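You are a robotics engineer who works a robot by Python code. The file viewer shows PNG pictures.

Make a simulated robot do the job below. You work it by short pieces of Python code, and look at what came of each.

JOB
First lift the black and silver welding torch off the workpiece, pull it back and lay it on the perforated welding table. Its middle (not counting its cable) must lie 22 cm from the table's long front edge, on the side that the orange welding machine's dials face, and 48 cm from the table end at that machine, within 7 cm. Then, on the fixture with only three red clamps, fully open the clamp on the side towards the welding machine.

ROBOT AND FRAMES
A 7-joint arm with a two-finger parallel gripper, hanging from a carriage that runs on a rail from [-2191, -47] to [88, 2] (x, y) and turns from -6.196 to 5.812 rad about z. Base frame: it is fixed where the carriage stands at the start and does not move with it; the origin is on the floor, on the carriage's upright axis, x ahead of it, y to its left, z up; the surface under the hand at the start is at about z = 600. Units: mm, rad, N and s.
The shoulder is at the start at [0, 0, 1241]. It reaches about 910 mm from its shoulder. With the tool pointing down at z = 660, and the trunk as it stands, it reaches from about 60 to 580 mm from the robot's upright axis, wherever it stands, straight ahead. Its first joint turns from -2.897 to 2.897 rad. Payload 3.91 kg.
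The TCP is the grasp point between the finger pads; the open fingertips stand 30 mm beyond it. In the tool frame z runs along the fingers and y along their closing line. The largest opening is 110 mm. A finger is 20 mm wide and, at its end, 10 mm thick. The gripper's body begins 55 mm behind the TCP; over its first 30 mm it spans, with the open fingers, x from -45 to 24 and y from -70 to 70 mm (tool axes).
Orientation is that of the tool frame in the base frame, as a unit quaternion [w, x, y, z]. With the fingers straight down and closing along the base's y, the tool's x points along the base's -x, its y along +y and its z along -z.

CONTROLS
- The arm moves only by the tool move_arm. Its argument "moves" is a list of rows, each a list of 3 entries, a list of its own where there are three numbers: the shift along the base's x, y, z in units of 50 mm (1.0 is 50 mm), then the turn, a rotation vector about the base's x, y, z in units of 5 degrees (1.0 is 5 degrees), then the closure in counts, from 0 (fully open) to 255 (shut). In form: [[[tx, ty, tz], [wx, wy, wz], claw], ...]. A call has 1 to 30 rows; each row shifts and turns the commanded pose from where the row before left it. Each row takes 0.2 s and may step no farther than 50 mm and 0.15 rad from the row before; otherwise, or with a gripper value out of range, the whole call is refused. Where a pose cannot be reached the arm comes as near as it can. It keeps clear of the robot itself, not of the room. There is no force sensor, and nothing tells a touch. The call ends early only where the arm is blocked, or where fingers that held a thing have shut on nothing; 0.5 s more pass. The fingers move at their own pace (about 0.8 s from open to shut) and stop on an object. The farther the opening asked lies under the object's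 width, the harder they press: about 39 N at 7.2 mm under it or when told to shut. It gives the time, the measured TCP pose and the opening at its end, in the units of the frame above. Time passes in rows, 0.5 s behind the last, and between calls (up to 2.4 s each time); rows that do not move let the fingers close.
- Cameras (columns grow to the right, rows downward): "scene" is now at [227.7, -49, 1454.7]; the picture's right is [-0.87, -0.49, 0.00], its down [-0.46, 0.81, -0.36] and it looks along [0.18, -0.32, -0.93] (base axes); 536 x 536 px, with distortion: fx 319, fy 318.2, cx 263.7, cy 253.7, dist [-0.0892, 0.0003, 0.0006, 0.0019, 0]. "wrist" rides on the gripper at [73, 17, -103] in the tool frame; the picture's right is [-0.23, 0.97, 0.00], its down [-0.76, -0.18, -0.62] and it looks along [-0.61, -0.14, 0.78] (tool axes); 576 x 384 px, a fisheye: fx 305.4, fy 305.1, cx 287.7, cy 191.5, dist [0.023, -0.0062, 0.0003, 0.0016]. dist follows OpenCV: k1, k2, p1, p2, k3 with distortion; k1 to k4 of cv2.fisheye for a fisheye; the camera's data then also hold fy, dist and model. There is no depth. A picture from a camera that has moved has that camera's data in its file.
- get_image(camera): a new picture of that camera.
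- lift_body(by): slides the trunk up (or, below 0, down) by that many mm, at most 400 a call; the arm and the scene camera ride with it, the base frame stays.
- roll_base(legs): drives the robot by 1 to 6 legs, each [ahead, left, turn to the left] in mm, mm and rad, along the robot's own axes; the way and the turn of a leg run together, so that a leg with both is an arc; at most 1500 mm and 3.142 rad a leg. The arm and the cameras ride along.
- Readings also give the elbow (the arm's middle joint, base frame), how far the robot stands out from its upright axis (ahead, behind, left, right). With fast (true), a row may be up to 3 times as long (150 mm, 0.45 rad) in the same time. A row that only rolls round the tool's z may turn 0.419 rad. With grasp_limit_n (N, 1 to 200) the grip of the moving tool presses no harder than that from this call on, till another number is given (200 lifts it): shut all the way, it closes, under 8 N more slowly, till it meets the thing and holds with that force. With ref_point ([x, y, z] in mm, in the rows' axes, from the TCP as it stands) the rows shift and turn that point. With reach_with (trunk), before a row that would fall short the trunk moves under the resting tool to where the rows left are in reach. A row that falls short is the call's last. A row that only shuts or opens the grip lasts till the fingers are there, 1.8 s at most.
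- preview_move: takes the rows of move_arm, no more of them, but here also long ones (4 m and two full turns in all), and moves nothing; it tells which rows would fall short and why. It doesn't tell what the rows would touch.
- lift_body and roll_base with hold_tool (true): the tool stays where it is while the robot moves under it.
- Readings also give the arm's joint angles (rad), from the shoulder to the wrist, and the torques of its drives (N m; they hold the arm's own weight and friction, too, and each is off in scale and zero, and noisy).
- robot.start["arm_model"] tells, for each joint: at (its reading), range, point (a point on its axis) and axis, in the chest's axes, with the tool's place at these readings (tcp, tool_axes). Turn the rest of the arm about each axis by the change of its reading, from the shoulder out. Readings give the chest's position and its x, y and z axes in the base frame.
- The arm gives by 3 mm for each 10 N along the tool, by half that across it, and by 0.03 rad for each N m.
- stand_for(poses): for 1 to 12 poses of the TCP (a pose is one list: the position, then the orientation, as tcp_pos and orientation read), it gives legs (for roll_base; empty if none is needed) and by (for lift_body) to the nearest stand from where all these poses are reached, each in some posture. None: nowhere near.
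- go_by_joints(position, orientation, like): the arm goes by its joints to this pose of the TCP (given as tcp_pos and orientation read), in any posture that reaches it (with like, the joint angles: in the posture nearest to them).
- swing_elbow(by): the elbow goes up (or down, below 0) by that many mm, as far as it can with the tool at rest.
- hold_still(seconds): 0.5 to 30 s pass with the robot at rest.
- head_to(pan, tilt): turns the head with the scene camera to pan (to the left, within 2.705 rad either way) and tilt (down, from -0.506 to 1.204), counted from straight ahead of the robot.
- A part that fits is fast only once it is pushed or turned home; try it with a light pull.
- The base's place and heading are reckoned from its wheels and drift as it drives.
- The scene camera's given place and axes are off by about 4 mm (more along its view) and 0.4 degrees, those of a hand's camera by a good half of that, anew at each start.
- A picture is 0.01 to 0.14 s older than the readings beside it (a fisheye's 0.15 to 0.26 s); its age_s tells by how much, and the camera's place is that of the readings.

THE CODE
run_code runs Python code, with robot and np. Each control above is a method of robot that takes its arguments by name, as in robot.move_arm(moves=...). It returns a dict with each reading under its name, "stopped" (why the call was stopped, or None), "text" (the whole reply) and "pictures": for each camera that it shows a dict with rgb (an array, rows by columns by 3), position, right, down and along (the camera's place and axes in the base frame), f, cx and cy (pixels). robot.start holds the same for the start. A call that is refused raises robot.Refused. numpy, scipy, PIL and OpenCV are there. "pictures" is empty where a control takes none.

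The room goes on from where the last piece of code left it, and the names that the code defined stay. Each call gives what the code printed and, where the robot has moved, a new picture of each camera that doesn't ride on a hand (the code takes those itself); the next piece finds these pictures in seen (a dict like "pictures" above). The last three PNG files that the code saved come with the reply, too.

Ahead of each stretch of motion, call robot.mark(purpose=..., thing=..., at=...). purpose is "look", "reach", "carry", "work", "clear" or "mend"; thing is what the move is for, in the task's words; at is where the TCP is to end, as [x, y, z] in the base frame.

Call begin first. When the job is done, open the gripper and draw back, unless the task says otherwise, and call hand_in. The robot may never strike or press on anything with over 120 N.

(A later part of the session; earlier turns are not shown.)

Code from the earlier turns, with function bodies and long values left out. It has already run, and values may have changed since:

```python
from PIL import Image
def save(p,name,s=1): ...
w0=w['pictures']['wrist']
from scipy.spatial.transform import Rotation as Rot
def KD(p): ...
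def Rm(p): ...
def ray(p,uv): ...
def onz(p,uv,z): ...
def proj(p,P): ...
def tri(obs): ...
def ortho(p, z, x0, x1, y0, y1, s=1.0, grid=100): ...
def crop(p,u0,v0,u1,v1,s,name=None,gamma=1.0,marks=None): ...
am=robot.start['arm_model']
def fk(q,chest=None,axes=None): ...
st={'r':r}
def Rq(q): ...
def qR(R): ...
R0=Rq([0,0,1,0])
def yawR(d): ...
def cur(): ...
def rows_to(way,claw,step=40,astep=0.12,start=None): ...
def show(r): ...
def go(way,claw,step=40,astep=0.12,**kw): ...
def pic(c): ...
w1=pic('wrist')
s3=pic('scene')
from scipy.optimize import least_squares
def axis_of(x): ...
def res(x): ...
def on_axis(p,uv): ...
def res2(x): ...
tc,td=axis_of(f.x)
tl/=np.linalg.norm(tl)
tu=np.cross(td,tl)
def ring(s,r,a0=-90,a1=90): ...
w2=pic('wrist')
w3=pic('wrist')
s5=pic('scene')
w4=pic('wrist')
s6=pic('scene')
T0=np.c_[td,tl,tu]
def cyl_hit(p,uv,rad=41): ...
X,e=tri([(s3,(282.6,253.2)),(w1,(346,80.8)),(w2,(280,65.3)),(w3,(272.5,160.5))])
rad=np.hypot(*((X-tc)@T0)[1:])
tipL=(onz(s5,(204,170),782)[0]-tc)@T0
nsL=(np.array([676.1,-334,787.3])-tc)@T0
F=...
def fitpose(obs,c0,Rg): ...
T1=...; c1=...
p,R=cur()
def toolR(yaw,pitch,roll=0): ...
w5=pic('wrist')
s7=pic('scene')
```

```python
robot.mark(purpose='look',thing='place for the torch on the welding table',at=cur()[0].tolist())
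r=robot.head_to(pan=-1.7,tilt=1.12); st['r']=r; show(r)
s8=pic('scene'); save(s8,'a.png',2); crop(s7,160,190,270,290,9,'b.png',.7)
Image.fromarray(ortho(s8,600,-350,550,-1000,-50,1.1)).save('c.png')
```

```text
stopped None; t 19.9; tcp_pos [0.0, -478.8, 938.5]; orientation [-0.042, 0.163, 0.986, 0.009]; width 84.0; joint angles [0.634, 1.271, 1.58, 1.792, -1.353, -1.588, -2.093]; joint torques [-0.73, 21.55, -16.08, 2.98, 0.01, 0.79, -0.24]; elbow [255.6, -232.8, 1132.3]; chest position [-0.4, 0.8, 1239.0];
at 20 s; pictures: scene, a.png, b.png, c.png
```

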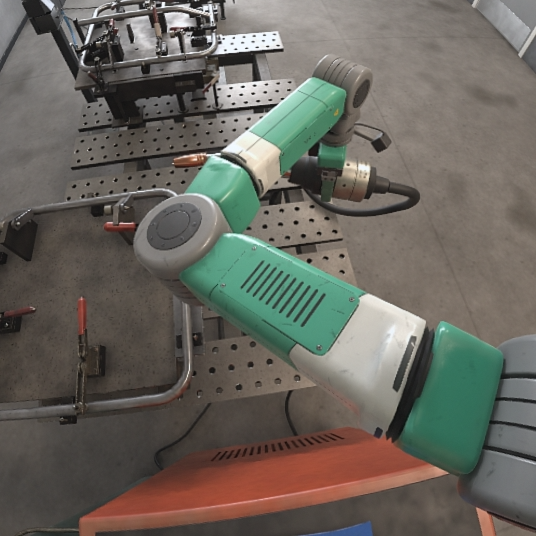

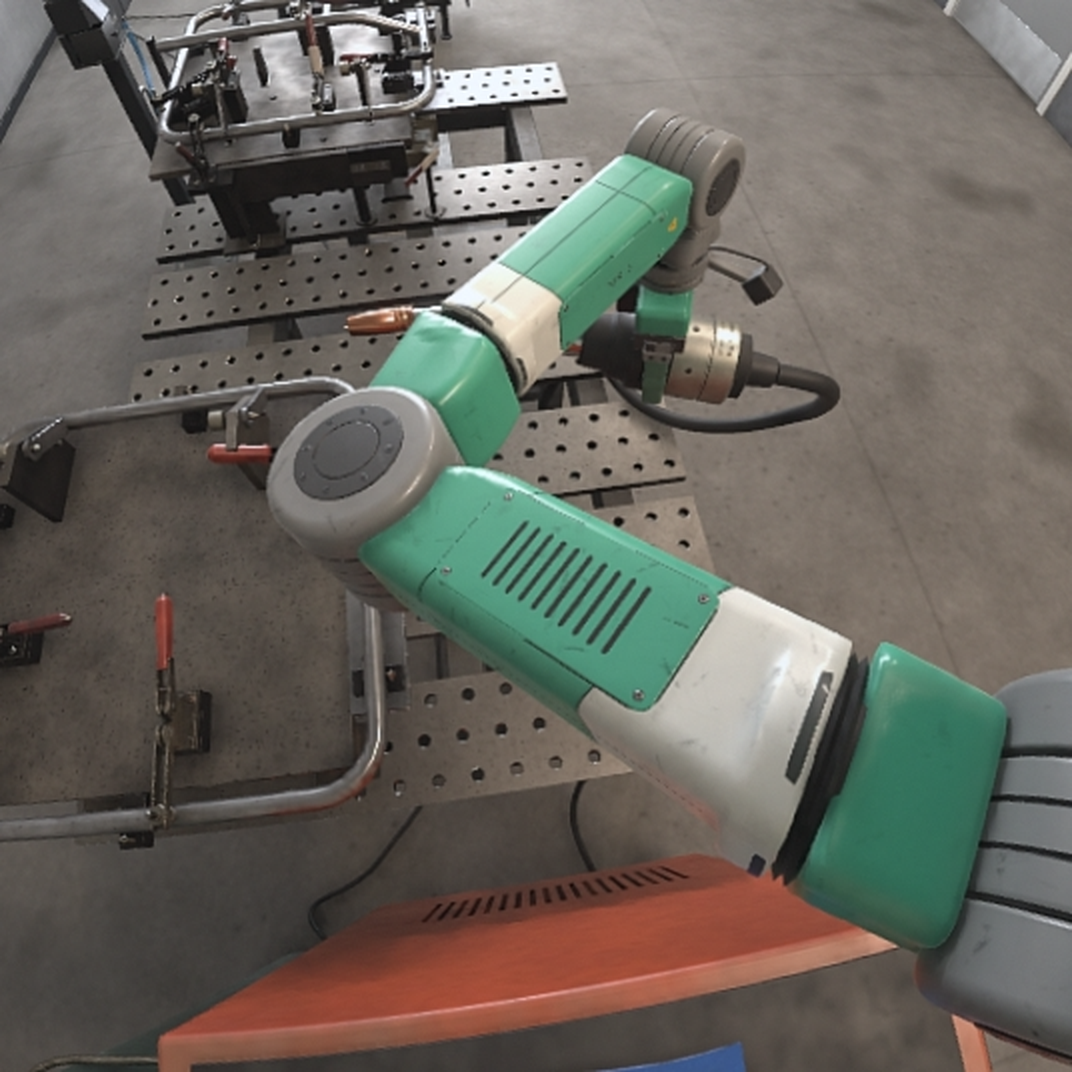

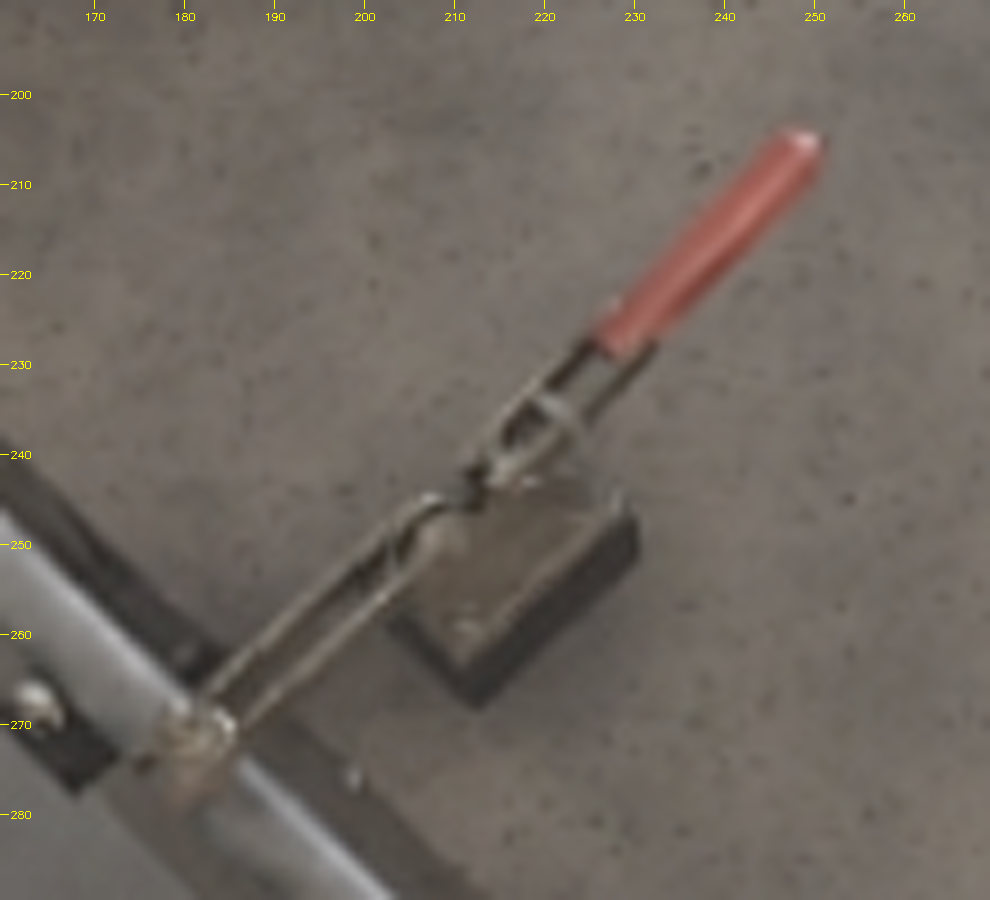

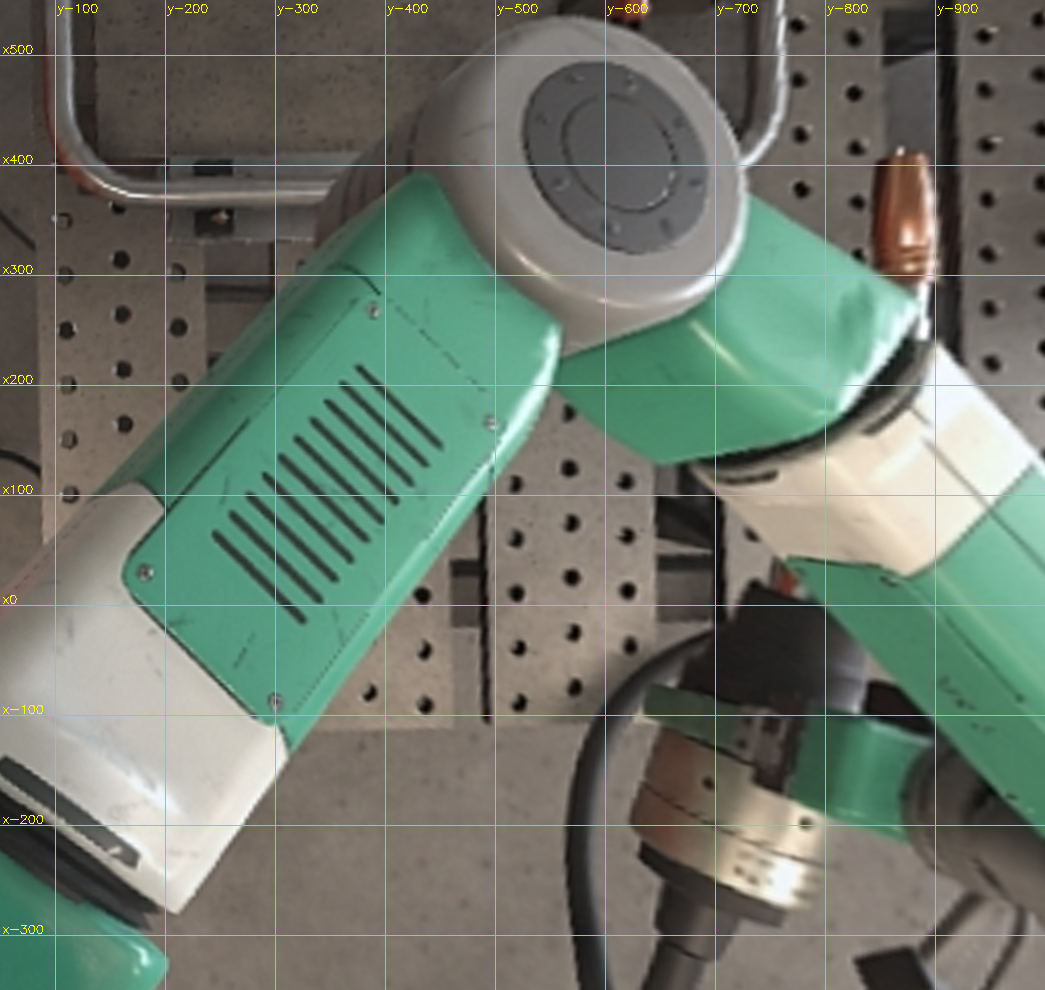

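```python
c2,T2=fitpose([(w5,'screw',(264,145)),(w5,'F',(164.5,42)),(w5,'zero',(323,33)),(w5,'A',(201.5,65.5)),(s8,'screw2',(687/2,374/2)),(s8,'tip',(349/2,325/2)),(s7,'tip',(814/2,344/2)),(s8,'rel',(778/2,373/2))],cur()[0],T1)
robot.mark(purpose='carry',thing='welding torch',at=[49,-550,646])
r=go([([10,-535,915],toolR(-22,4),255,25),([15,-548,860],toolR(-22,4),255,25)],255)
r=robot.lift_body(by=-90); st['r']=r; show(r)
r=go([([30,-550,720],toolR(-21,4),255,25),([49,-550,675],toolR(-19,4),255,16)],255)
w6=pic('wrist'); s9=pic('scene'); save(w6,'a.png',2); crop(s9,150,100,460,330,3.6,'b.png',.8)
```

```text
origin [ -16.9 -476.   935.7] ypr [-19.2   1.8  -4.2] res [-4.   4.9  1.5 -1.4 -1.3  0.5  2.6 -4.1 -5.1  1.8 -1.3  2.1 -2.4 -0.6
  1.1 -4.2] tip [ 327.2 -555.6  927.3]
stopped None; t 21.6; tcp_pos [15.6, -547.0, 857.8]; orientation [-0.044, 0.195, 0.98, 0.007]; width 84.0; joint angles [0.784, 1.208, 1.62, 1.401, -1.304, -1.442, -1.808]; joint torques [-1.6, 26.68, -14.5, 1.94, 0.52, 0.58, -0.56]; elbow [207.0, -259.4, 1109.2]; chest position [0.8, 2.0, 1240.7]; 
stopped None; t 23.5; tcp_pos [14.9, -545.4, 767.1]; orientation [-0.035, 0.201, 0.979, 0.007]; width 84.0; joint angles [0.789, 1.211, 1.628, 1.407, -1.292, -1.445, -1.813]; joint torques [-1.0, 27.05, -14.8, 1.84, 0.3, 0.64, -0.55]; elbow [205.8, -262.4, 1024.7]; chest position [-0.1, 1.4, 1150.7]; 
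stopped None; t 25.4; tcp_pos [48.8, -551.2, 678.4]; orientation [-0.022, 0.17, 0.985, 0.005]; width 84.0; joint angles [0.808, 1.101, 1.681, 1.199, -1.206, -1.306, -1.733]; joint torques [-2.81, 26.28, -13.85, 0.31, -0.13, 0.92, -1.16]; elbow [194.8, -254.4, 985.6]; chest position [-0.4, 1.7, 1151.2];
at 26 s; pictures: scene, a.png, b.png
```

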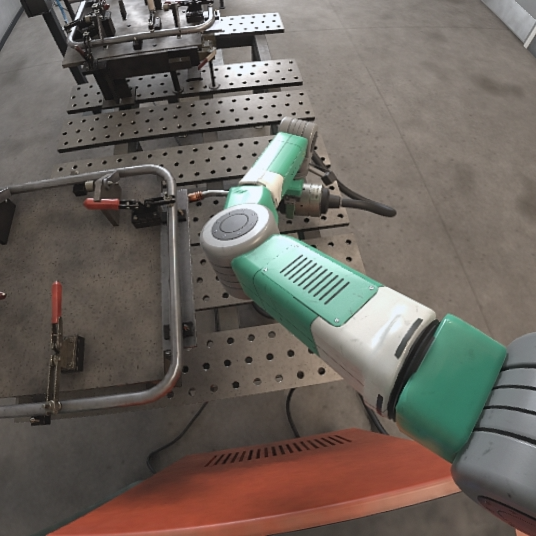

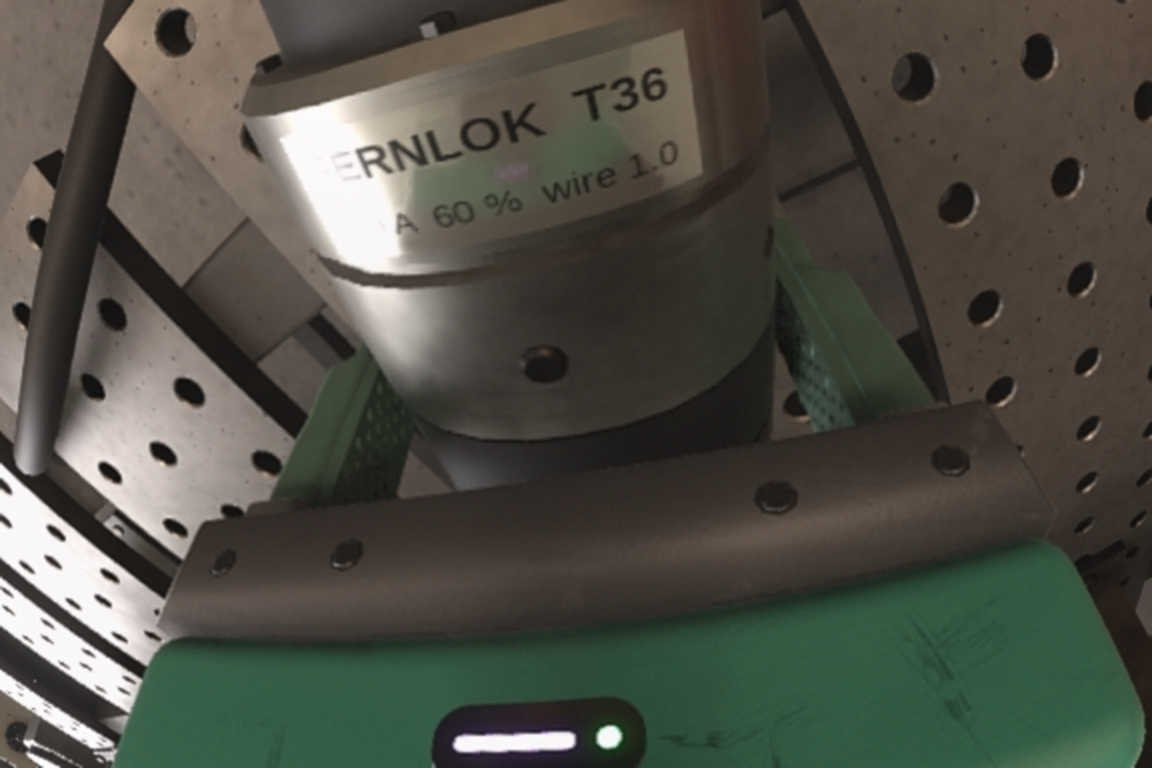

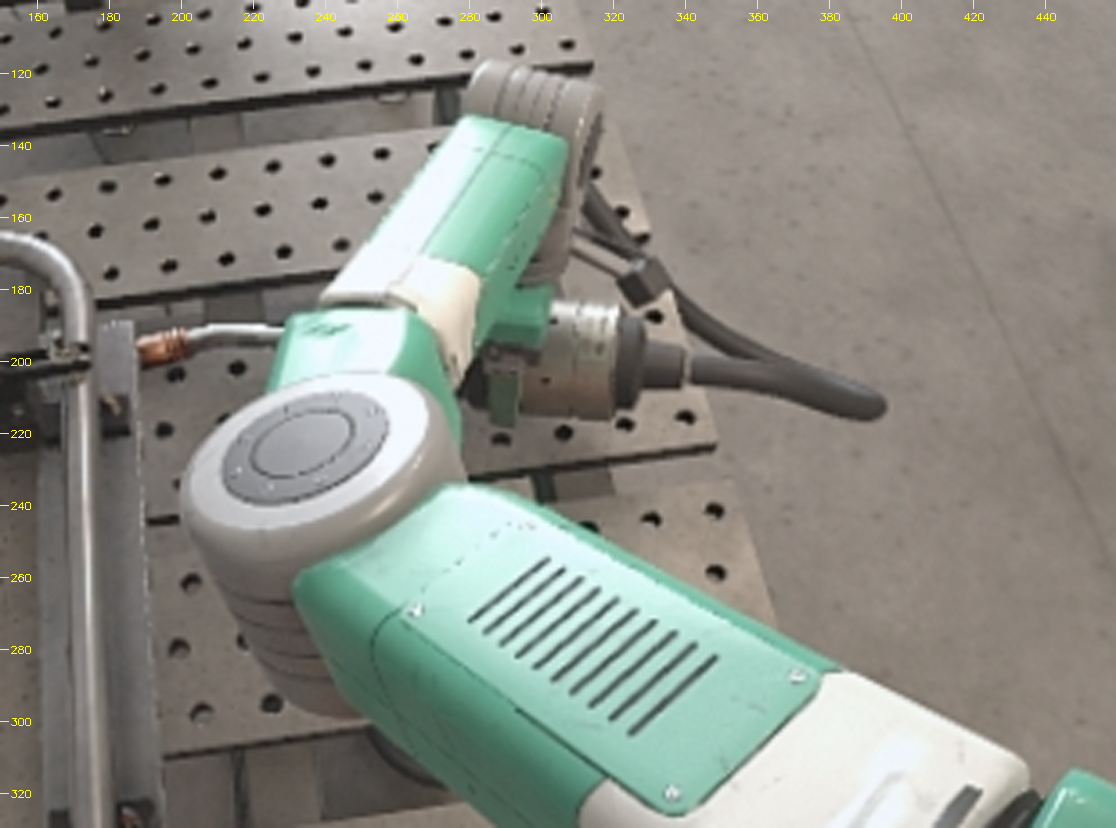

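```python
# re-anchor the label features on the held torch (radius 42, centred between the pads), from picture w5
pH=np.array([-0.2,-478.7,938.3]); RH=Rq([-0.042,0.163,0.986,0.009])
print('axis in hand',RH.inv().apply(c2-pH))
def cyl_hit2(p,uv,c,T,rad):
    e=ray(p,uv)[0]@T; o=(p['position']-c)@T
    a=e[1]**2+e[2]**2;b=2*(o[1]*e[1]+o[2]*e[2]);cc=o[1]**2+o[2]**2-rad**2
    t=(-b-np.sqrt(b*b-4*a*cc))/(2*a); return o+t*e
def sil_r(p,uv,c,T):
    e=ray(p,uv)[0]; n=np.cross(e,T[:,0]); n/=np.linalg.norm(n); return n@(c-p['position'])
print([round(sil_r(w5,uv,c2,T2),1) for uv in [(137,27),(162,104),(192,188),(370,8),(377,50),(386,135)]])
for k,uv in [('screw',(264,145)),('F',(164.5,42)),('zero',(323,33)),('A',(201.5,65.5))]: F[k]=cyl_hit2(w5,uv,c2,T2,41)
F['screw2']=cyl_hit2(s8,(687/2,374/2),c2,T2,41)
c3,T3=fitpose([(w6,'screw',(272,182)),(w6,'zero',(335,76.5)),(w6,'A',(203,110.5)),(s9,'screw2',(301,205.3)),(s9,'ns',(202,194.5)),(s9,'rel',(340.5,202))],cur()[0],T2)
for s in (-64,26,120): print(s,c3+s*T3[:,0])
print(onz(s9,(202,194.5),612))
print('slat corner',tri([(w6,(104/2,45/2)),(s3,(499,316)),(s9,(336.5,180))]))
crop(s9,280,130,420,250,7,'a.png',.8)
Image.fromarray(np.hstack([ortho(w6,600,-200,250,-900,-300,1.1),ortho(s6,600,-200,250,-900,-300,1.1)])).save('b.png')
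```

```text
axis in hand [16.4 -2.9  4. ]
[np.float64(-30.1), np.float64(-31.2), np.float64(-33.4), np.float64(45.7), np.float64(46.0), np.float64(46.2)]
origin [  32.5 -543.9  672.9] ypr [-21.1  11.7   4.3] res [-3.8 -1.   1.7 -1.4  1.7  2.2  0.8  1.5 -2.4  0.1  1.1 -0.2] tip [ 368.5 -633.6  610.1]
-64 [ -25.9 -521.4  685.8]
26 [  56.3 -553.1  667.6]
120 [ 142.2 -586.2  648.6]
[[ 298.3 -637.3  612. ]]
slat corner (array([-109.1, -649.2,  594.6]), [[-4.5, 2.6], [-0.1, 0.2], [-0.3, 1.0]])
at 26 s; pictures: a.png, b.png
```

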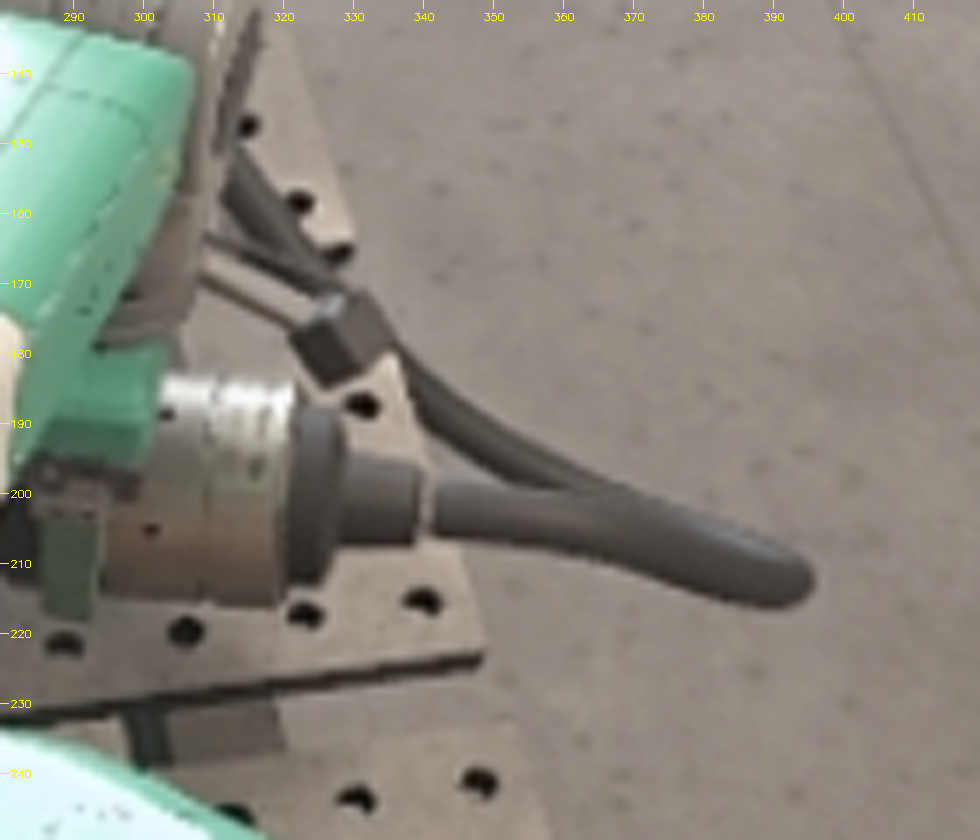

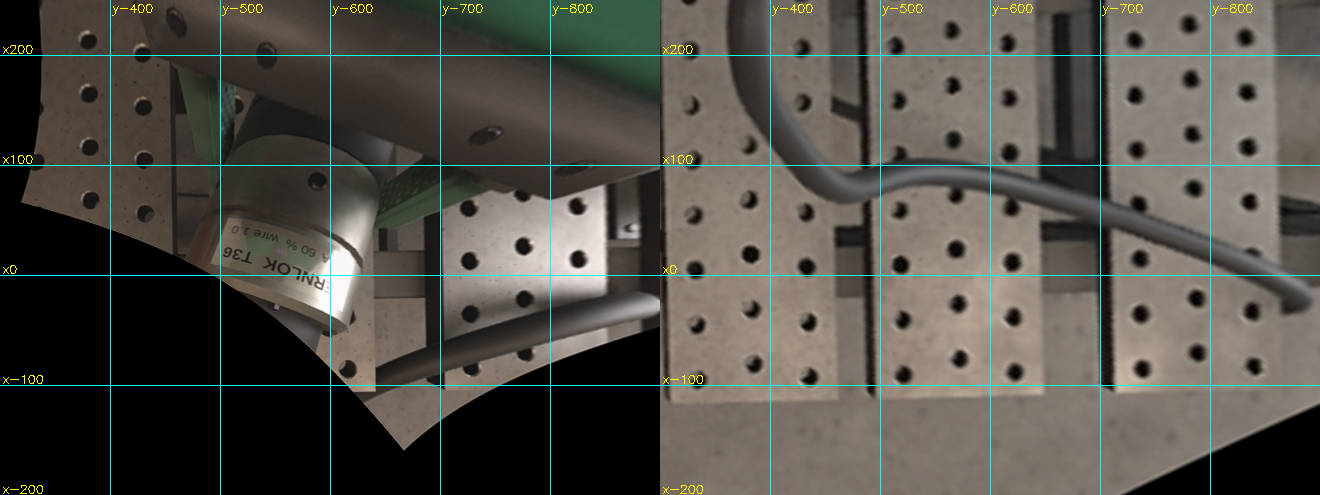

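```python
robot.mark(purpose='carry',thing='welding torch',at=[49,-560,646])
r=go([([49,-553,672],toolR(-18.5,-2),255,4),([49,-560,658],toolR(-13,-3),255,4)],255)
w7=pic('wrist'); s10=pic('scene'); save(w7,'a.png',2); crop(s10,150,100,460,330,3.6,'b.png',.8)
```

```text
stopped None; t 27.2; tcp_pos [47.5, -559.4, 656.1]; orientation [0.015, 0.117, 0.993, -0.002]; width 84.0; joint angles [0.866, 1.077, 1.689, 1.131, -1.122, -1.278, -1.866]; joint torques [-3.52, 28.01, -12.99, 0.66, 0.96, 0.92, -1.23]; elbow [173.4, -263.3, 980.7]; chest position [-0.6, 1.8, 1151.2];
at 27 s; pictures: scene, a.png, b.png
```

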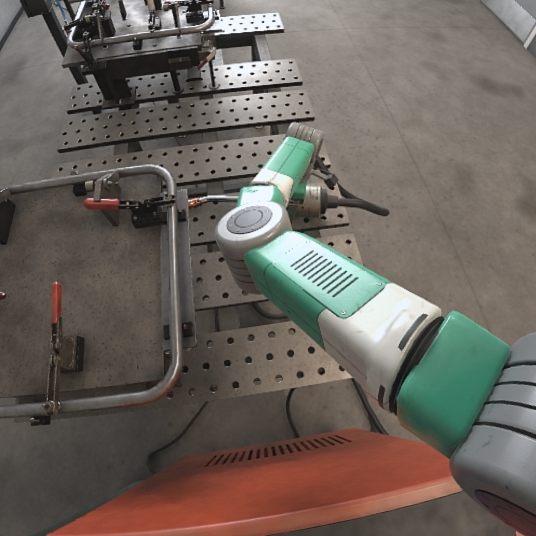

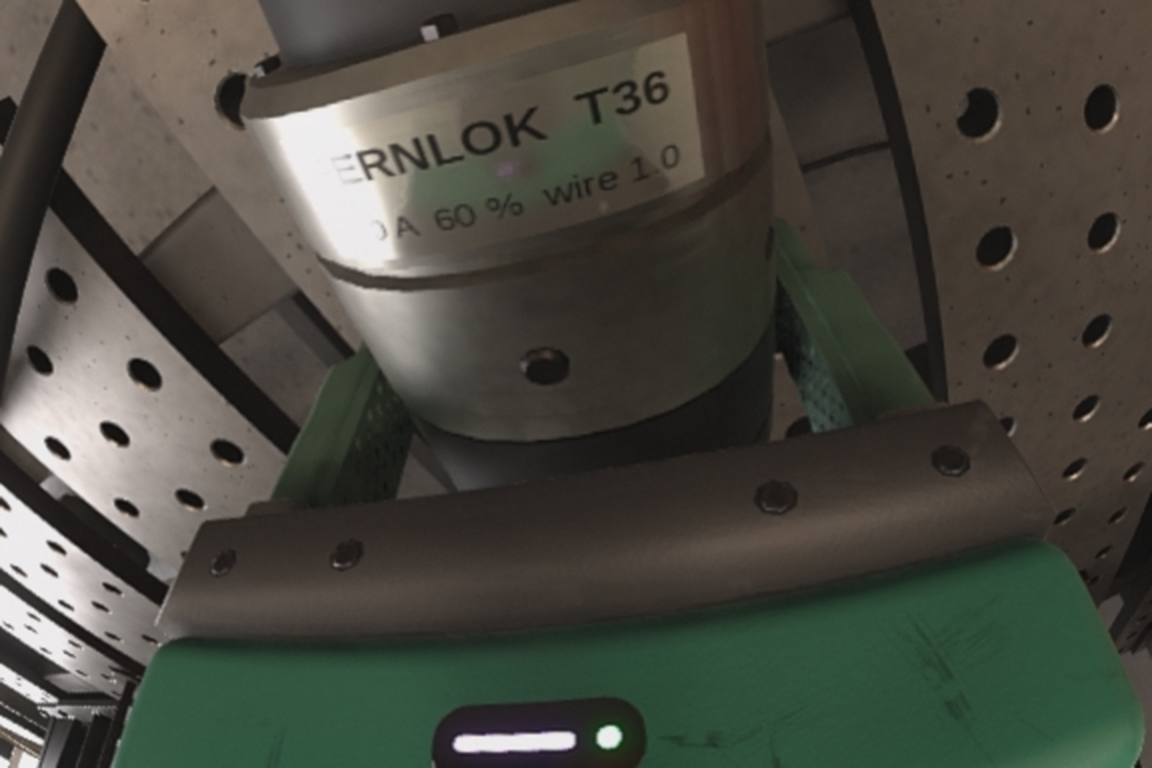

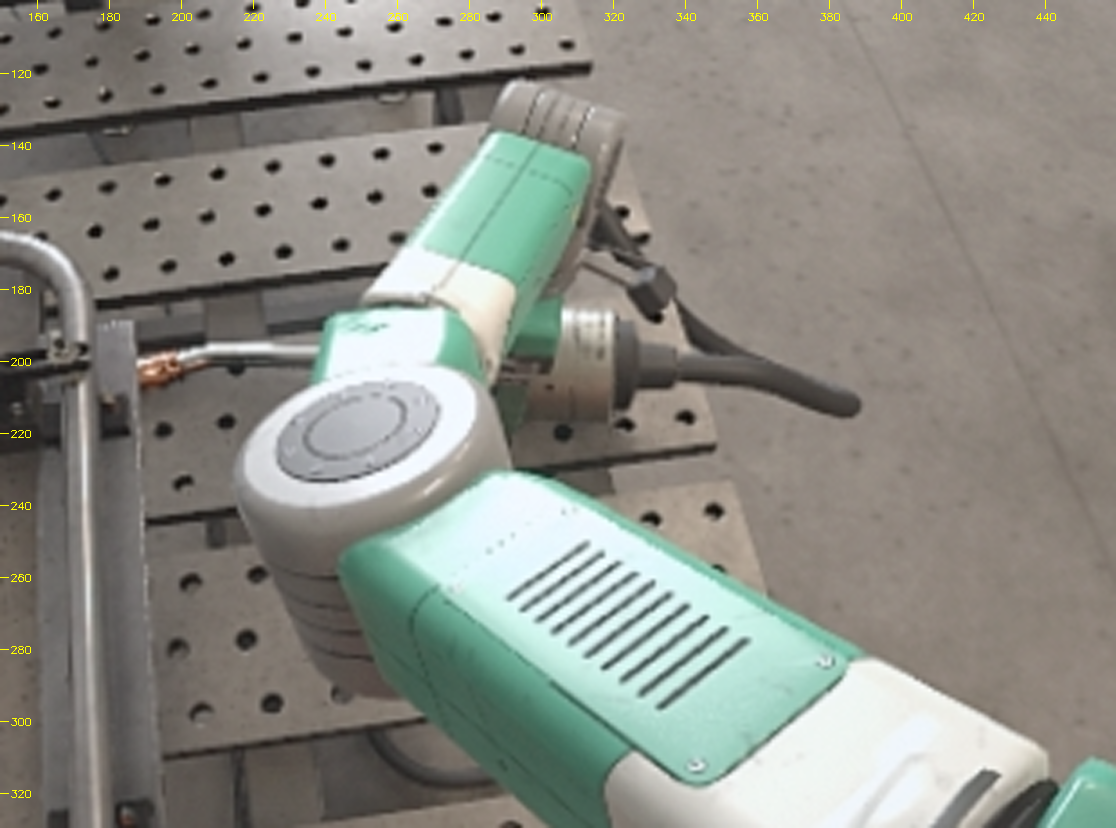

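```python
from scipy.interpolate import splprep,splev
def dense(pts,n=400):
    pts=np.array(pts,float); t,u=splprep(pts.T,s=0,k=3); return np.array(splev(np.linspace(0,1,n),t)).T
cs=dense(np.array([(617,600),(640,630),(680,658),(730,668),(775,668),(800,657),(815,632),(835,603),(880,567),(940,527),(1012,490)])/2)
cw=np.array([(916,243),(928,200),(918,150),(880,108),(820,62),(760,22),(700,0),(520,6),(400,14),(280,24),(170,27)])/2
for uv in cw:
    E=[tri([(w0,uv),(s3,q)]) for q in cs[::2]]; er=np.array([np.abs(e[1]).sum() for e in E])
    i=[k for k in range(len(er)) if er[k]<=er[max(0,k-4):k+5].min() and er[k]<4 and 590<E[k][0][2]<950]
    print(uv,[(k,E[k][0].round().tolist(),round(er[k],1)) for k in i])
c4,T4=fitpose([(w7,'screw',(272,183)),(w7,'zero',(335.5,78.5)),(w7,'A',(203,112)),(s10,'screw2',(301.5,207.3)),(s10,'ns',(199.5,200.5)),(s10,'rel',(337.5,201.5))],cur()[0],T3)
try:
    import numba; print('numba')
except Exception as e: print(e)
crop(s10,280,130,420,250,7,'a.png',.8)
```

```text
[458.  121.5] [(0, [298.0, -224.0, 867.0], np.float64(1.0))]
[464. 100.] [(14, [266.0, -216.0, 867.0], np.float64(0.8))]
[459.  75.] [(30, [230.0, -221.0, 858.0], np.float64(0.0))]
[440.  54.] [(41, [206.0, -238.0, 832.0], np.float64(0.2))]
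[410.  31.] [(54, [176.0, -267.0, 795.0], np.float64(0.2)), (102, [150.0, -313.0, 920.0], np.float64(0.5))]
[380.  11.] [(67, [146.0, -300.0, 763.0], np.float64(0.2)), (93, [134.0, -324.0, 851.0], np.float64(0.2))]
[350.   0.] [(72, [128.0, -333.0, 704.0], np.float64(0.0)), (90, [122.0, -347.0, 784.0], np.float64(0.2))]
[260.   3.] [(112, [105.0, -482.0, 654.0], np.float64(0.2))]
[200.   7.] [(138, [80.0, -598.0, 623.0], np.float64(0.0))]
[140.  12.] [(169, [44.0, -717.0, 629.0], np.float64(0.0))]
[85.  13.5] []
origin [  31.1 -554.2  650.6] ypr [-14.9   7.8   4.9] res [-3.9 -1.1  1.6 -1.4  1.8  2.3  1.1  1.  -3.2  0.3  1.9  0. ] tip [ 378.1 -608.3  611.4]
No module named 'numba'
at 27 s; pictures: a.png
```

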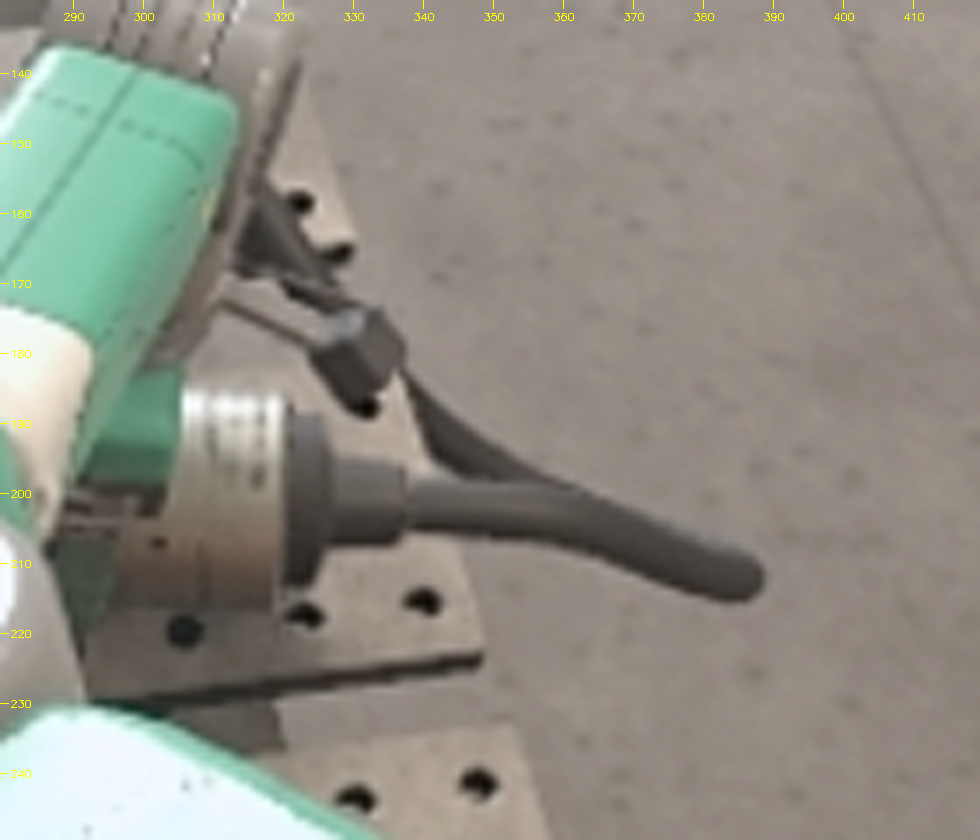

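```python
np.set_printoptions(precision=2,suppress=True,linewidth=160)
U=[([0.403,1.4,1.161,1.85,-1.51,-2.011,-2.204],[-0.13,17.47,-8.56,-0.1,-0.16,-0.06,0.02]),
([-0.255,1.532,1.422,1.95,-1.59,-1.721,-1.346],[0.2,17.13,-8.94,-1.23,-0.05,-0.23,-0.02]),
([-0.218,1.349,1.587,1.506,-1.529,-1.667,-0.979],[-0.87,19.29,-8.51,1.15,-0.3,-0.21,0.02])]
Ld=[([-0.175,1.328,1.595,1.548,-1.513,-1.644,-1.073],[-0.25,24.93,-15.41,2.14,-1.58,-0.97,0.19]),
([0.634,1.271,1.58,1.792,-1.353,-1.588,-2.093],[-0.84,21.6,-16.4,2.6,-0.03,0.81,-0.25]),
([0.786,1.21,1.624,1.404,-1.3,-1.443,-1.81],[-1.3,26.86,-14.65,1.9,0.41,0.61,-0.55]),
([0.808,1.101,1.681,1.199,-1.206,-1.306,-1.733],[-2.81,26.28,-13.85,0.31,-0.13,0.92,-1.16]),
([0.866,1.077,1.689,1.131,-1.122,-1.278,-1.866],[-3.52,28.01,-12.99,0.66,0.96,0.92,-1.23])]
def kin(q):
    R=np.eye(3);t=np.zeros(3);P=[];A=[]
    for i in range(7):
        p=np.array(am['point'][i]);a=np.array(am['axis'][i]);a=a/np.linalg.norm(a)
        P.append(R@p+t);A.append(R@a)
        Ri=Rot.from_rotvec(a*(q[i]-am['at'][i])).as_matrix(); t=t+R@(p-Ri@p);R=R@Ri
    return np.array(P)/1e3,np.array(A),(R@np.array(am['tcp'])+t)/1e3
def reg(q):
    P,A,T=kin(q); cols=[]
    for pt,n in [(P[3],3),(P[4],4),(P[5],5),(T,7)]:
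        cols.append([A[i]@np.cross(pt-P[i],[0,0,1.]) if i<n else 0 for i in range(7)])
    return np.array(cols).T
Wt=1/np.array([.5,.8,.5,.5,.12,.12,.03])
from scipy.optimize import nnls
mm,_=nnls(np.vstack([reg(q)*Wt[:,None] for q,t in U]),np.concatenate([np.array(t)*Wt for q,t in U])); print(mm)
for q,t in U: print(np.array(t)-reg(q)@mm)
def wrench(q,t):
    P,A,T=kin(q); J=np.c_[np.cross(A,T-P),A]
    return np.linalg.lstsq(J*Wt[:,None],-(np.array(t)-reg(q)@mm)*Wt,rcond=None)[0]
for q,t in Ld: print(wrench(q,t))
```

```text
[31.84  0.   12.6   8.32]
[-0.13 -0.43 -0.31 -0.83 -0.16 -0.06  0.02]
[ 0.2   0.27 -0.07 -1.21 -0.05 -0.23 -0.02]
[-0.87  0.11  0.2  -0.36  0.    0.    0.02]
[ -4.09   1.8  -18.88  -0.61  -1.45   0.22]
[ -1.22   3.99 -16.93  -0.16  -0.48  -0.25]
[ -1.66   7.28 -13.87  -0.61   0.05  -0.5 ]
[-4.24 13.44 -8.54 -1.85 -1.01 -1.1 ]
[ -4.71   7.84 -10.72  -0.12  -0.4   -1.23]
at 27 s; pictures: none, as the robot has not moved
```

```python
from scipy.optimize import minimize
import time
C0=dense([(298,-222,874),(264,-215,871),(231,-221,858),(206,-238,832),(176,-267,795),(146,-300,763),(122,-365,712),(105,-482,650),(80,-598,623),(42,-717,625),(-15,-843,636)],800)/1e3
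sl=np.r_[0,np.cumsum(np.linalg.norm(np.diff(C0,axis=0),axis=1))]; Lc=sl[-1]; print(Lc)
N=20; ds=Lc/N
X0=np.array([np.interp(np.linspace(0,Lc,N+1),sl,C0[:,k]) for k in range(3)]).T
slats=[(-.243,-.093),(-.457,-.307),(-.645,-.497),(-.858,-.708),(-1.08,-.93)]
def contact(X,rc=.011):
    E=0;g=np.zeros_like(X)
    for y0,y1 in slats:
        c=np.array([.335,(y0+y1)/2,.59]);h=np.array([.446,(y1-y0)/2,.009])
        d=np.abs(X-c)-h; o=np.maximum(d,0); n=np.linalg.norm(o,axis=1); ins=n==0
        sd=np.where(ins,d.max(1),n); gr=o/np.maximum(n,1e-12)[:,None]
        gr[ins]=np.eye(3)[d[ins].argmax(1)]; gr*=np.sign(X-c)
        pen=np.maximum(rc-sd,0); E+=.5*3000*(pen**2).sum(); g+=-3000*pen[:,None]*gr
    return E,g
Sub=np.zeros((4*N+1,N+1))
for k in range(4*N+1):
    i=min(k//4,N-1);a=k/4-i;Sub[k,i]=1-a;Sub[k,i+1]=a
def solve(Tn,base,t0,EI,w):
    def fun(v,out=False):
        V=v.reshape(N,3);n=np.linalg.norm(V,axis=1,keepdims=True);T=V/n
        X=np.vstack([base,base+ds*np.cumsum(T,0)])
        Ec,gc=contact(Sub@X); gX=Sub.T@gc; E=Ec+w*ds*X[1:,2].sum(); gX[1:,2]+=w*ds
        e=X[-1]-X0[-1]; E+=.5*3000*e@e; gX[-1]+=3000*e
        gT=ds*np.cumsum(gX[:0:-1],0)[::-1]
        D=np.diff(np.vstack([t0,T]),axis=0); k=np.full(N,EI/ds);k[0]*=2
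        E+=.5*(k[:,None]*D*D).sum(); gD=k[:,None]*D; gT=gT+gD; gT[:-1]-=gD[1:]
        if out: return X,-gX
        g=(gT-(gT*T).sum(1,keepdims=True)*T)/n
        return E,g.ravel()
    r=minimize(fun,Tn.ravel(),jac=True,method='L-BFGS-B',options=dict(maxiter=1500,maxcor=30,ftol=1e-12))
    T=r.x.reshape(N,3);T=T/np.linalg.norm(T,axis=1,keepdims=True); X,Fx=fun(T.ravel(),True); return T,X,Fx
def dirv(y,p): y,p=np.radians([y,p]); return np.array([np.cos(y)*np.cos(p),np.sin(y)*np.cos(p),-np.sin(p)])
def follow(T,a,b,EI,w,n=4):
    for u in np.linspace(0,1,n+1)[1:]:
        s=np.array(a)*(1-u)+np.array(b)*u; d=dirv(s[3],s[4]); T,X,Fx=solve(T,s[:3]/1e3-.125*d,-d,EI,w)
    return T,X,np.r_[Fx.sum(0),np.cross(X-s[:3]/1e3,Fx).sum(0)]
hist=[(414,-259,850,-18,12.6),(405,-294,932,-17,8.7),(0,-479,935,-19,1.8),(15,-546,764,-23,4),(49,-551,672,-21,11.7),(47,-559,650,-15,7.8)]
pics=[s3,s6,s8,None,s9,s10]; rowsI=[]
t=time.time()
for EI,w in [(.03,5),(.1,5),(.2,5)]:
    T=np.diff(X0,axis=0)/ds; ims=[]
    for i,h in enumerate(hist):
        T,X,W=follow(T,hist[max(i-1,0)],h,EI,w); print(EI,w,i,W)
        if pics[i] is not None: ims.append(crop(pics[i],280,120,530,360,1.3,None,.8,X*1e3))
    rowsI.append(np.hstack(ims))
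Image.fromarray(np.vstack(rowsI)).save('a.png'); print(time.time()-t)
```

```text
0.8287748069462716
0.03 5 0 [-0.5  -1.97 -3.03 -0.11 -0.75  0.55]
0.03 5 1 [-0.4  -1.61 -3.15 -0.16 -0.77  0.46]
0.03 5 2 [ 0.69 -1.22 -3.81 -0.32 -0.95  0.27]
0.03 5 3 [ 0.13 -0.75 -2.62 -0.27 -0.68  0.23]
0.03 5 4 [ 0.13 -0.53 -2.4  -0.21 -0.66  0.2 ]
0.03 5 5 [ 0.12 -0.3  -2.27 -0.15 -0.64  0.14]
0.1 5 0 [-0.19 -2.85 -3.43 -0.09 -1.09  1.11]
0.1 5 1 [-0.03 -2.2  -3.44 -0.2  -1.12  0.91]
0.1 5 2 [ 0.6  -0.06 -1.95 -0.31 -0.93  0.24]
0.1 5 3 [ 0.79 -0.32 -2.7  -0.47 -1.15  0.25]
0.1 5 4 [ 0.66  0.26 -2.27 -0.36 -1.05  0.18]
0.1 5 5 [ 0.44  0.63 -2.09 -0.26 -1.01  0.09]
0.2 5 0 [-0.03 -4.88 -4.3  -0.01 -1.52  2.08]
0.2 5 1 [ 0.28 -3.7  -4.2  -0.21 -1.57  1.71]
0.2 5 2 [ 1.44  0.16 -1.49 -0.42 -1.27  0.52]
0.2 5 3 [ 1.23  0.47 -2.09 -0.6  -1.48  0.35]
0.2 5 4 [ 1.07  1.55 -1.77 -0.46 -1.33  0.21]
0.2 5 5 [ 0.71  2.02 -1.73 -0.35 -1.33  0.08]
1.5217788219451904
at 27 s; pictures: a.png
```

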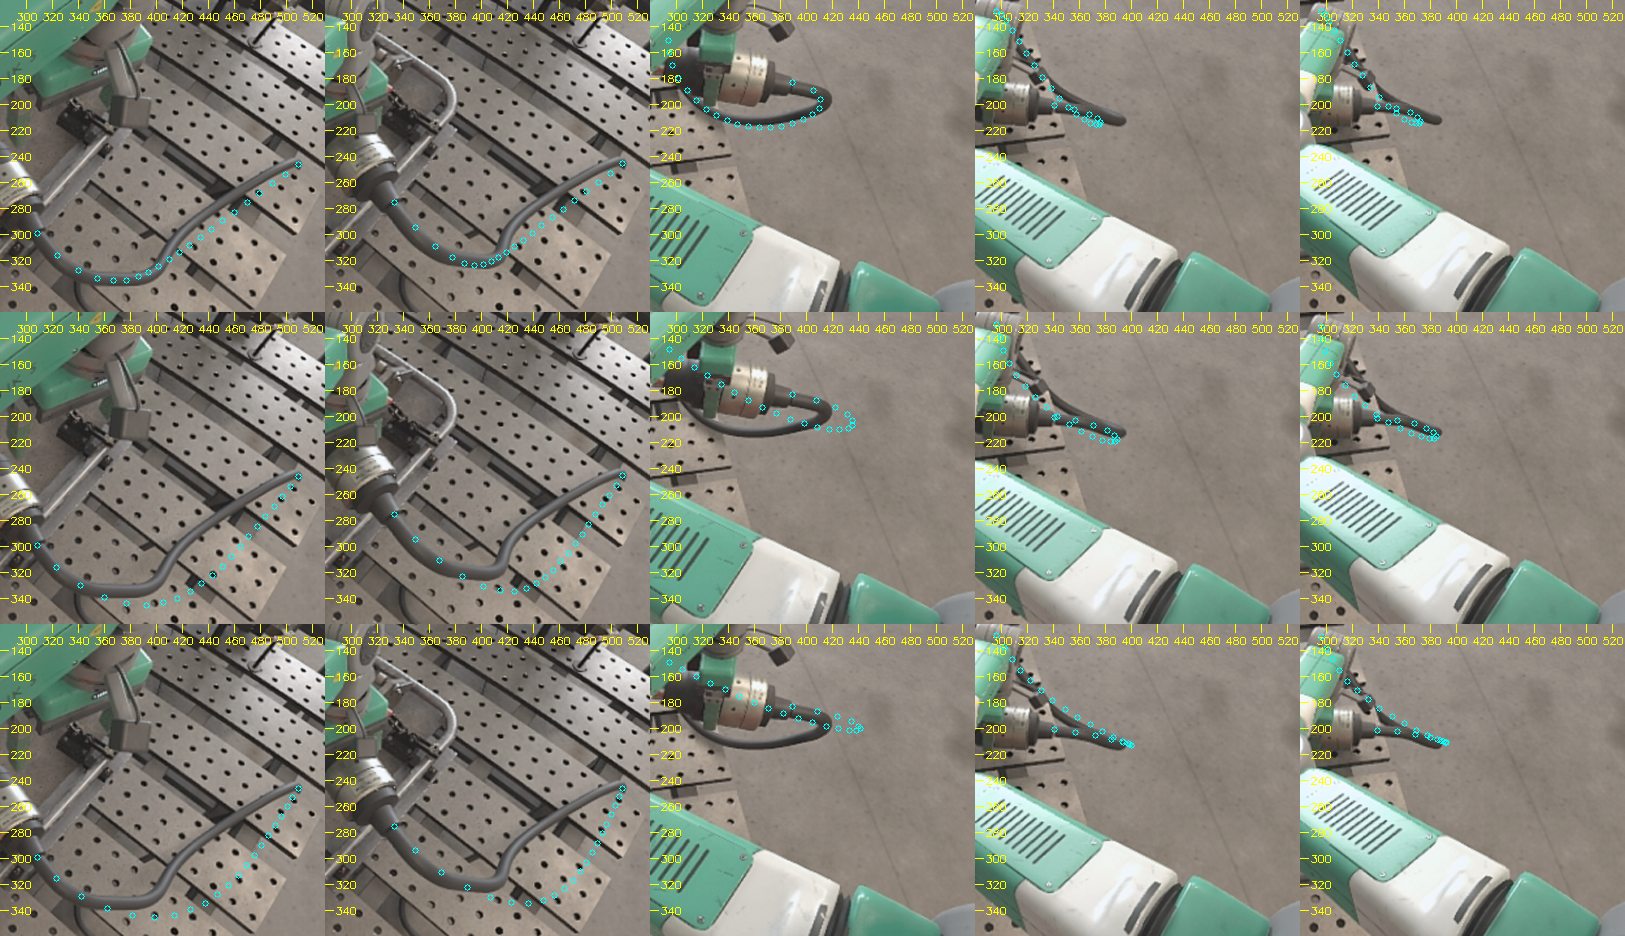

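```python
D0=np.diff(X0,axis=0); Rt0=Rot.from_euler('ZYX',[-18.2,12.6,0],degrees=True).as_matrix()
def skew(v): return np.array([[0,-v[2],v[1]],[v[2],0,-v[0]],[-v[1],v[0],0]])
def solve2(V,base,Rb,EI,w,ke=0):
    def fun(v,out=False):
        V=v.reshape(N,3); Rs=Rot.from_rotvec(V).as_matrix(); R=Rb; Pre=[];X=[base]
        for i in range(N):
            Pre.append(R); R=R@Rs[i]; X.append(X[-1]+R@D0[i])
        X=np.array(X);Pre=np.array(Pre)
        Ec,gc=contact(Sub@X); gX=Sub.T@gc; E=Ec+w*ds*X[1:,2].sum(); gX[1:,2]+=w*ds
        e=X[-1]-X0[-1]; E+=.5*3000*e@e; gX[-1]+=3000*e
        re=Rot.from_matrix(R).as_rotvec(); E+=.5*ke*re@re
        if out: return X,-gX,-ke*re
        S=np.cumsum(gX[::-1],0)[::-1]; Mo=np.cumsum(np.cross(X,gX)[::-1],0)[::-1]
        Mi=(Mo-np.cross(X,S))[:-1]+ke*re; m=np.einsum('nji,nj->ni',Pre,Mi)
        th=np.maximum(np.linalg.norm(V,axis=1,keepdims=True),1e-5)
        g=m-(1-np.cos(th))/th**2*np.cross(V,m)+(th-np.sin(th))/th**3*np.cross(V,np.cross(V,m))
        return E+.5*EI/ds*(V*V).sum(),(g+EI/ds*V).ravel()
    r=minimize(fun,V.ravel(),jac=True,method='L-BFGS-B',options=dict(maxiter=800,maxcor=40,ftol=1e-11))
    return (r.x.reshape(N,3),)+fun(r.x,True)
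def follow2(V,a,b,EI,w,ke=0,n=4):
    for u in np.linspace(0,1,n+1)[1:]:
        s=np.array(a)*(1-u)+np.array(b)*u; Rt=Rot.from_euler('ZYX',[s[3],s[4],s[5] if len(s)>5 else 0],degrees=True).as_matrix()
        V,X,Fx,Me=solve2(V,s[:3]/1e3-.125*Rt[:,0],Rt@Rt0.T,EI,w,ke)
    return V,X,np.r_[Fx.sum(0),np.cross(X-s[:3]/1e3,Fx).sum(0)+Me]
rowsI=[];t=time.time()
for EI,w,ke in [(.1,5,0),(.25,5,0),(.1,5,1)]:
    V=np.zeros((N,3)); ims=[]
    for i,h in enumerate(hist):
        V,X,W=follow2(V,hist[max(i-1,0)],h,EI,w,ke); print(EI,w,i,W)
        if pics[i] is not None: ims.append(crop(pics[i],280,120,530,360,1.3,None,.8,X*1e3))
    rowsI.append(np.hstack(ims))
Image.fromarray(np.vstack(rowsI)).save('a.png'); print(time.time()-t)
```

```text
0.1 5 0 [-0.66 -1.64 -2.73 -0.08 -0.53  0.32]
0.1 5 1 [-0.52 -1.23 -3.09 -0.04 -0.59  0.23]
0.1 5 2 [-0.78  2.64  0.1   0.48 -0.13 -0.32]
0.1 5 3 [-0.17  1.36 -3.17  0.14 -0.62 -0.09]
0.1 5 4 [-0.24  1.6  -2.91  0.11 -0.61 -0.17]
0.1 5 5 [-0.44  1.83 -2.85  0.2  -0.57 -0.24]
0.25 5 0 [-0.81 -2.08 -3.07 -0.09 -0.61  0.42]
0.25 5 1 [-0.27 -0.53 -2.93  0.07 -0.62  0.08]
0.25 5 2 [-2.16  6.7   3.45  1.33  0.34 -0.89]
0.25 5 3 [-0.99  4.21 -3.8   0.58 -0.74 -0.42]
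0.25 5 4 [-1.02  4.57 -3.71  0.43 -0.8  -0.59]
0.25 5 5 [-1.42  4.9  -3.9   0.56 -0.74 -0.71]
0.1 5 0 [-0.68 -1.65 -2.75 -0.08 -0.53  0.32]
0.1 5 1 [-0.52 -1.12 -3.01 -0.04 -0.57  0.21]
0.1 5 2 [-0.64  2.88  0.58  0.5  -0.04 -0.33]
0.1 5 3 [-0.01  2.67 -1.96  0.31 -0.47 -0.29]
0.1 5 4 [ 0.07  2.63 -2.2   0.22 -0.53 -0.34]
0.1 5 5 [-0.18  2.98 -2.13  0.32 -0.48 -0.42]
2.513430595397949
at 27 s; pictures: a.png
```

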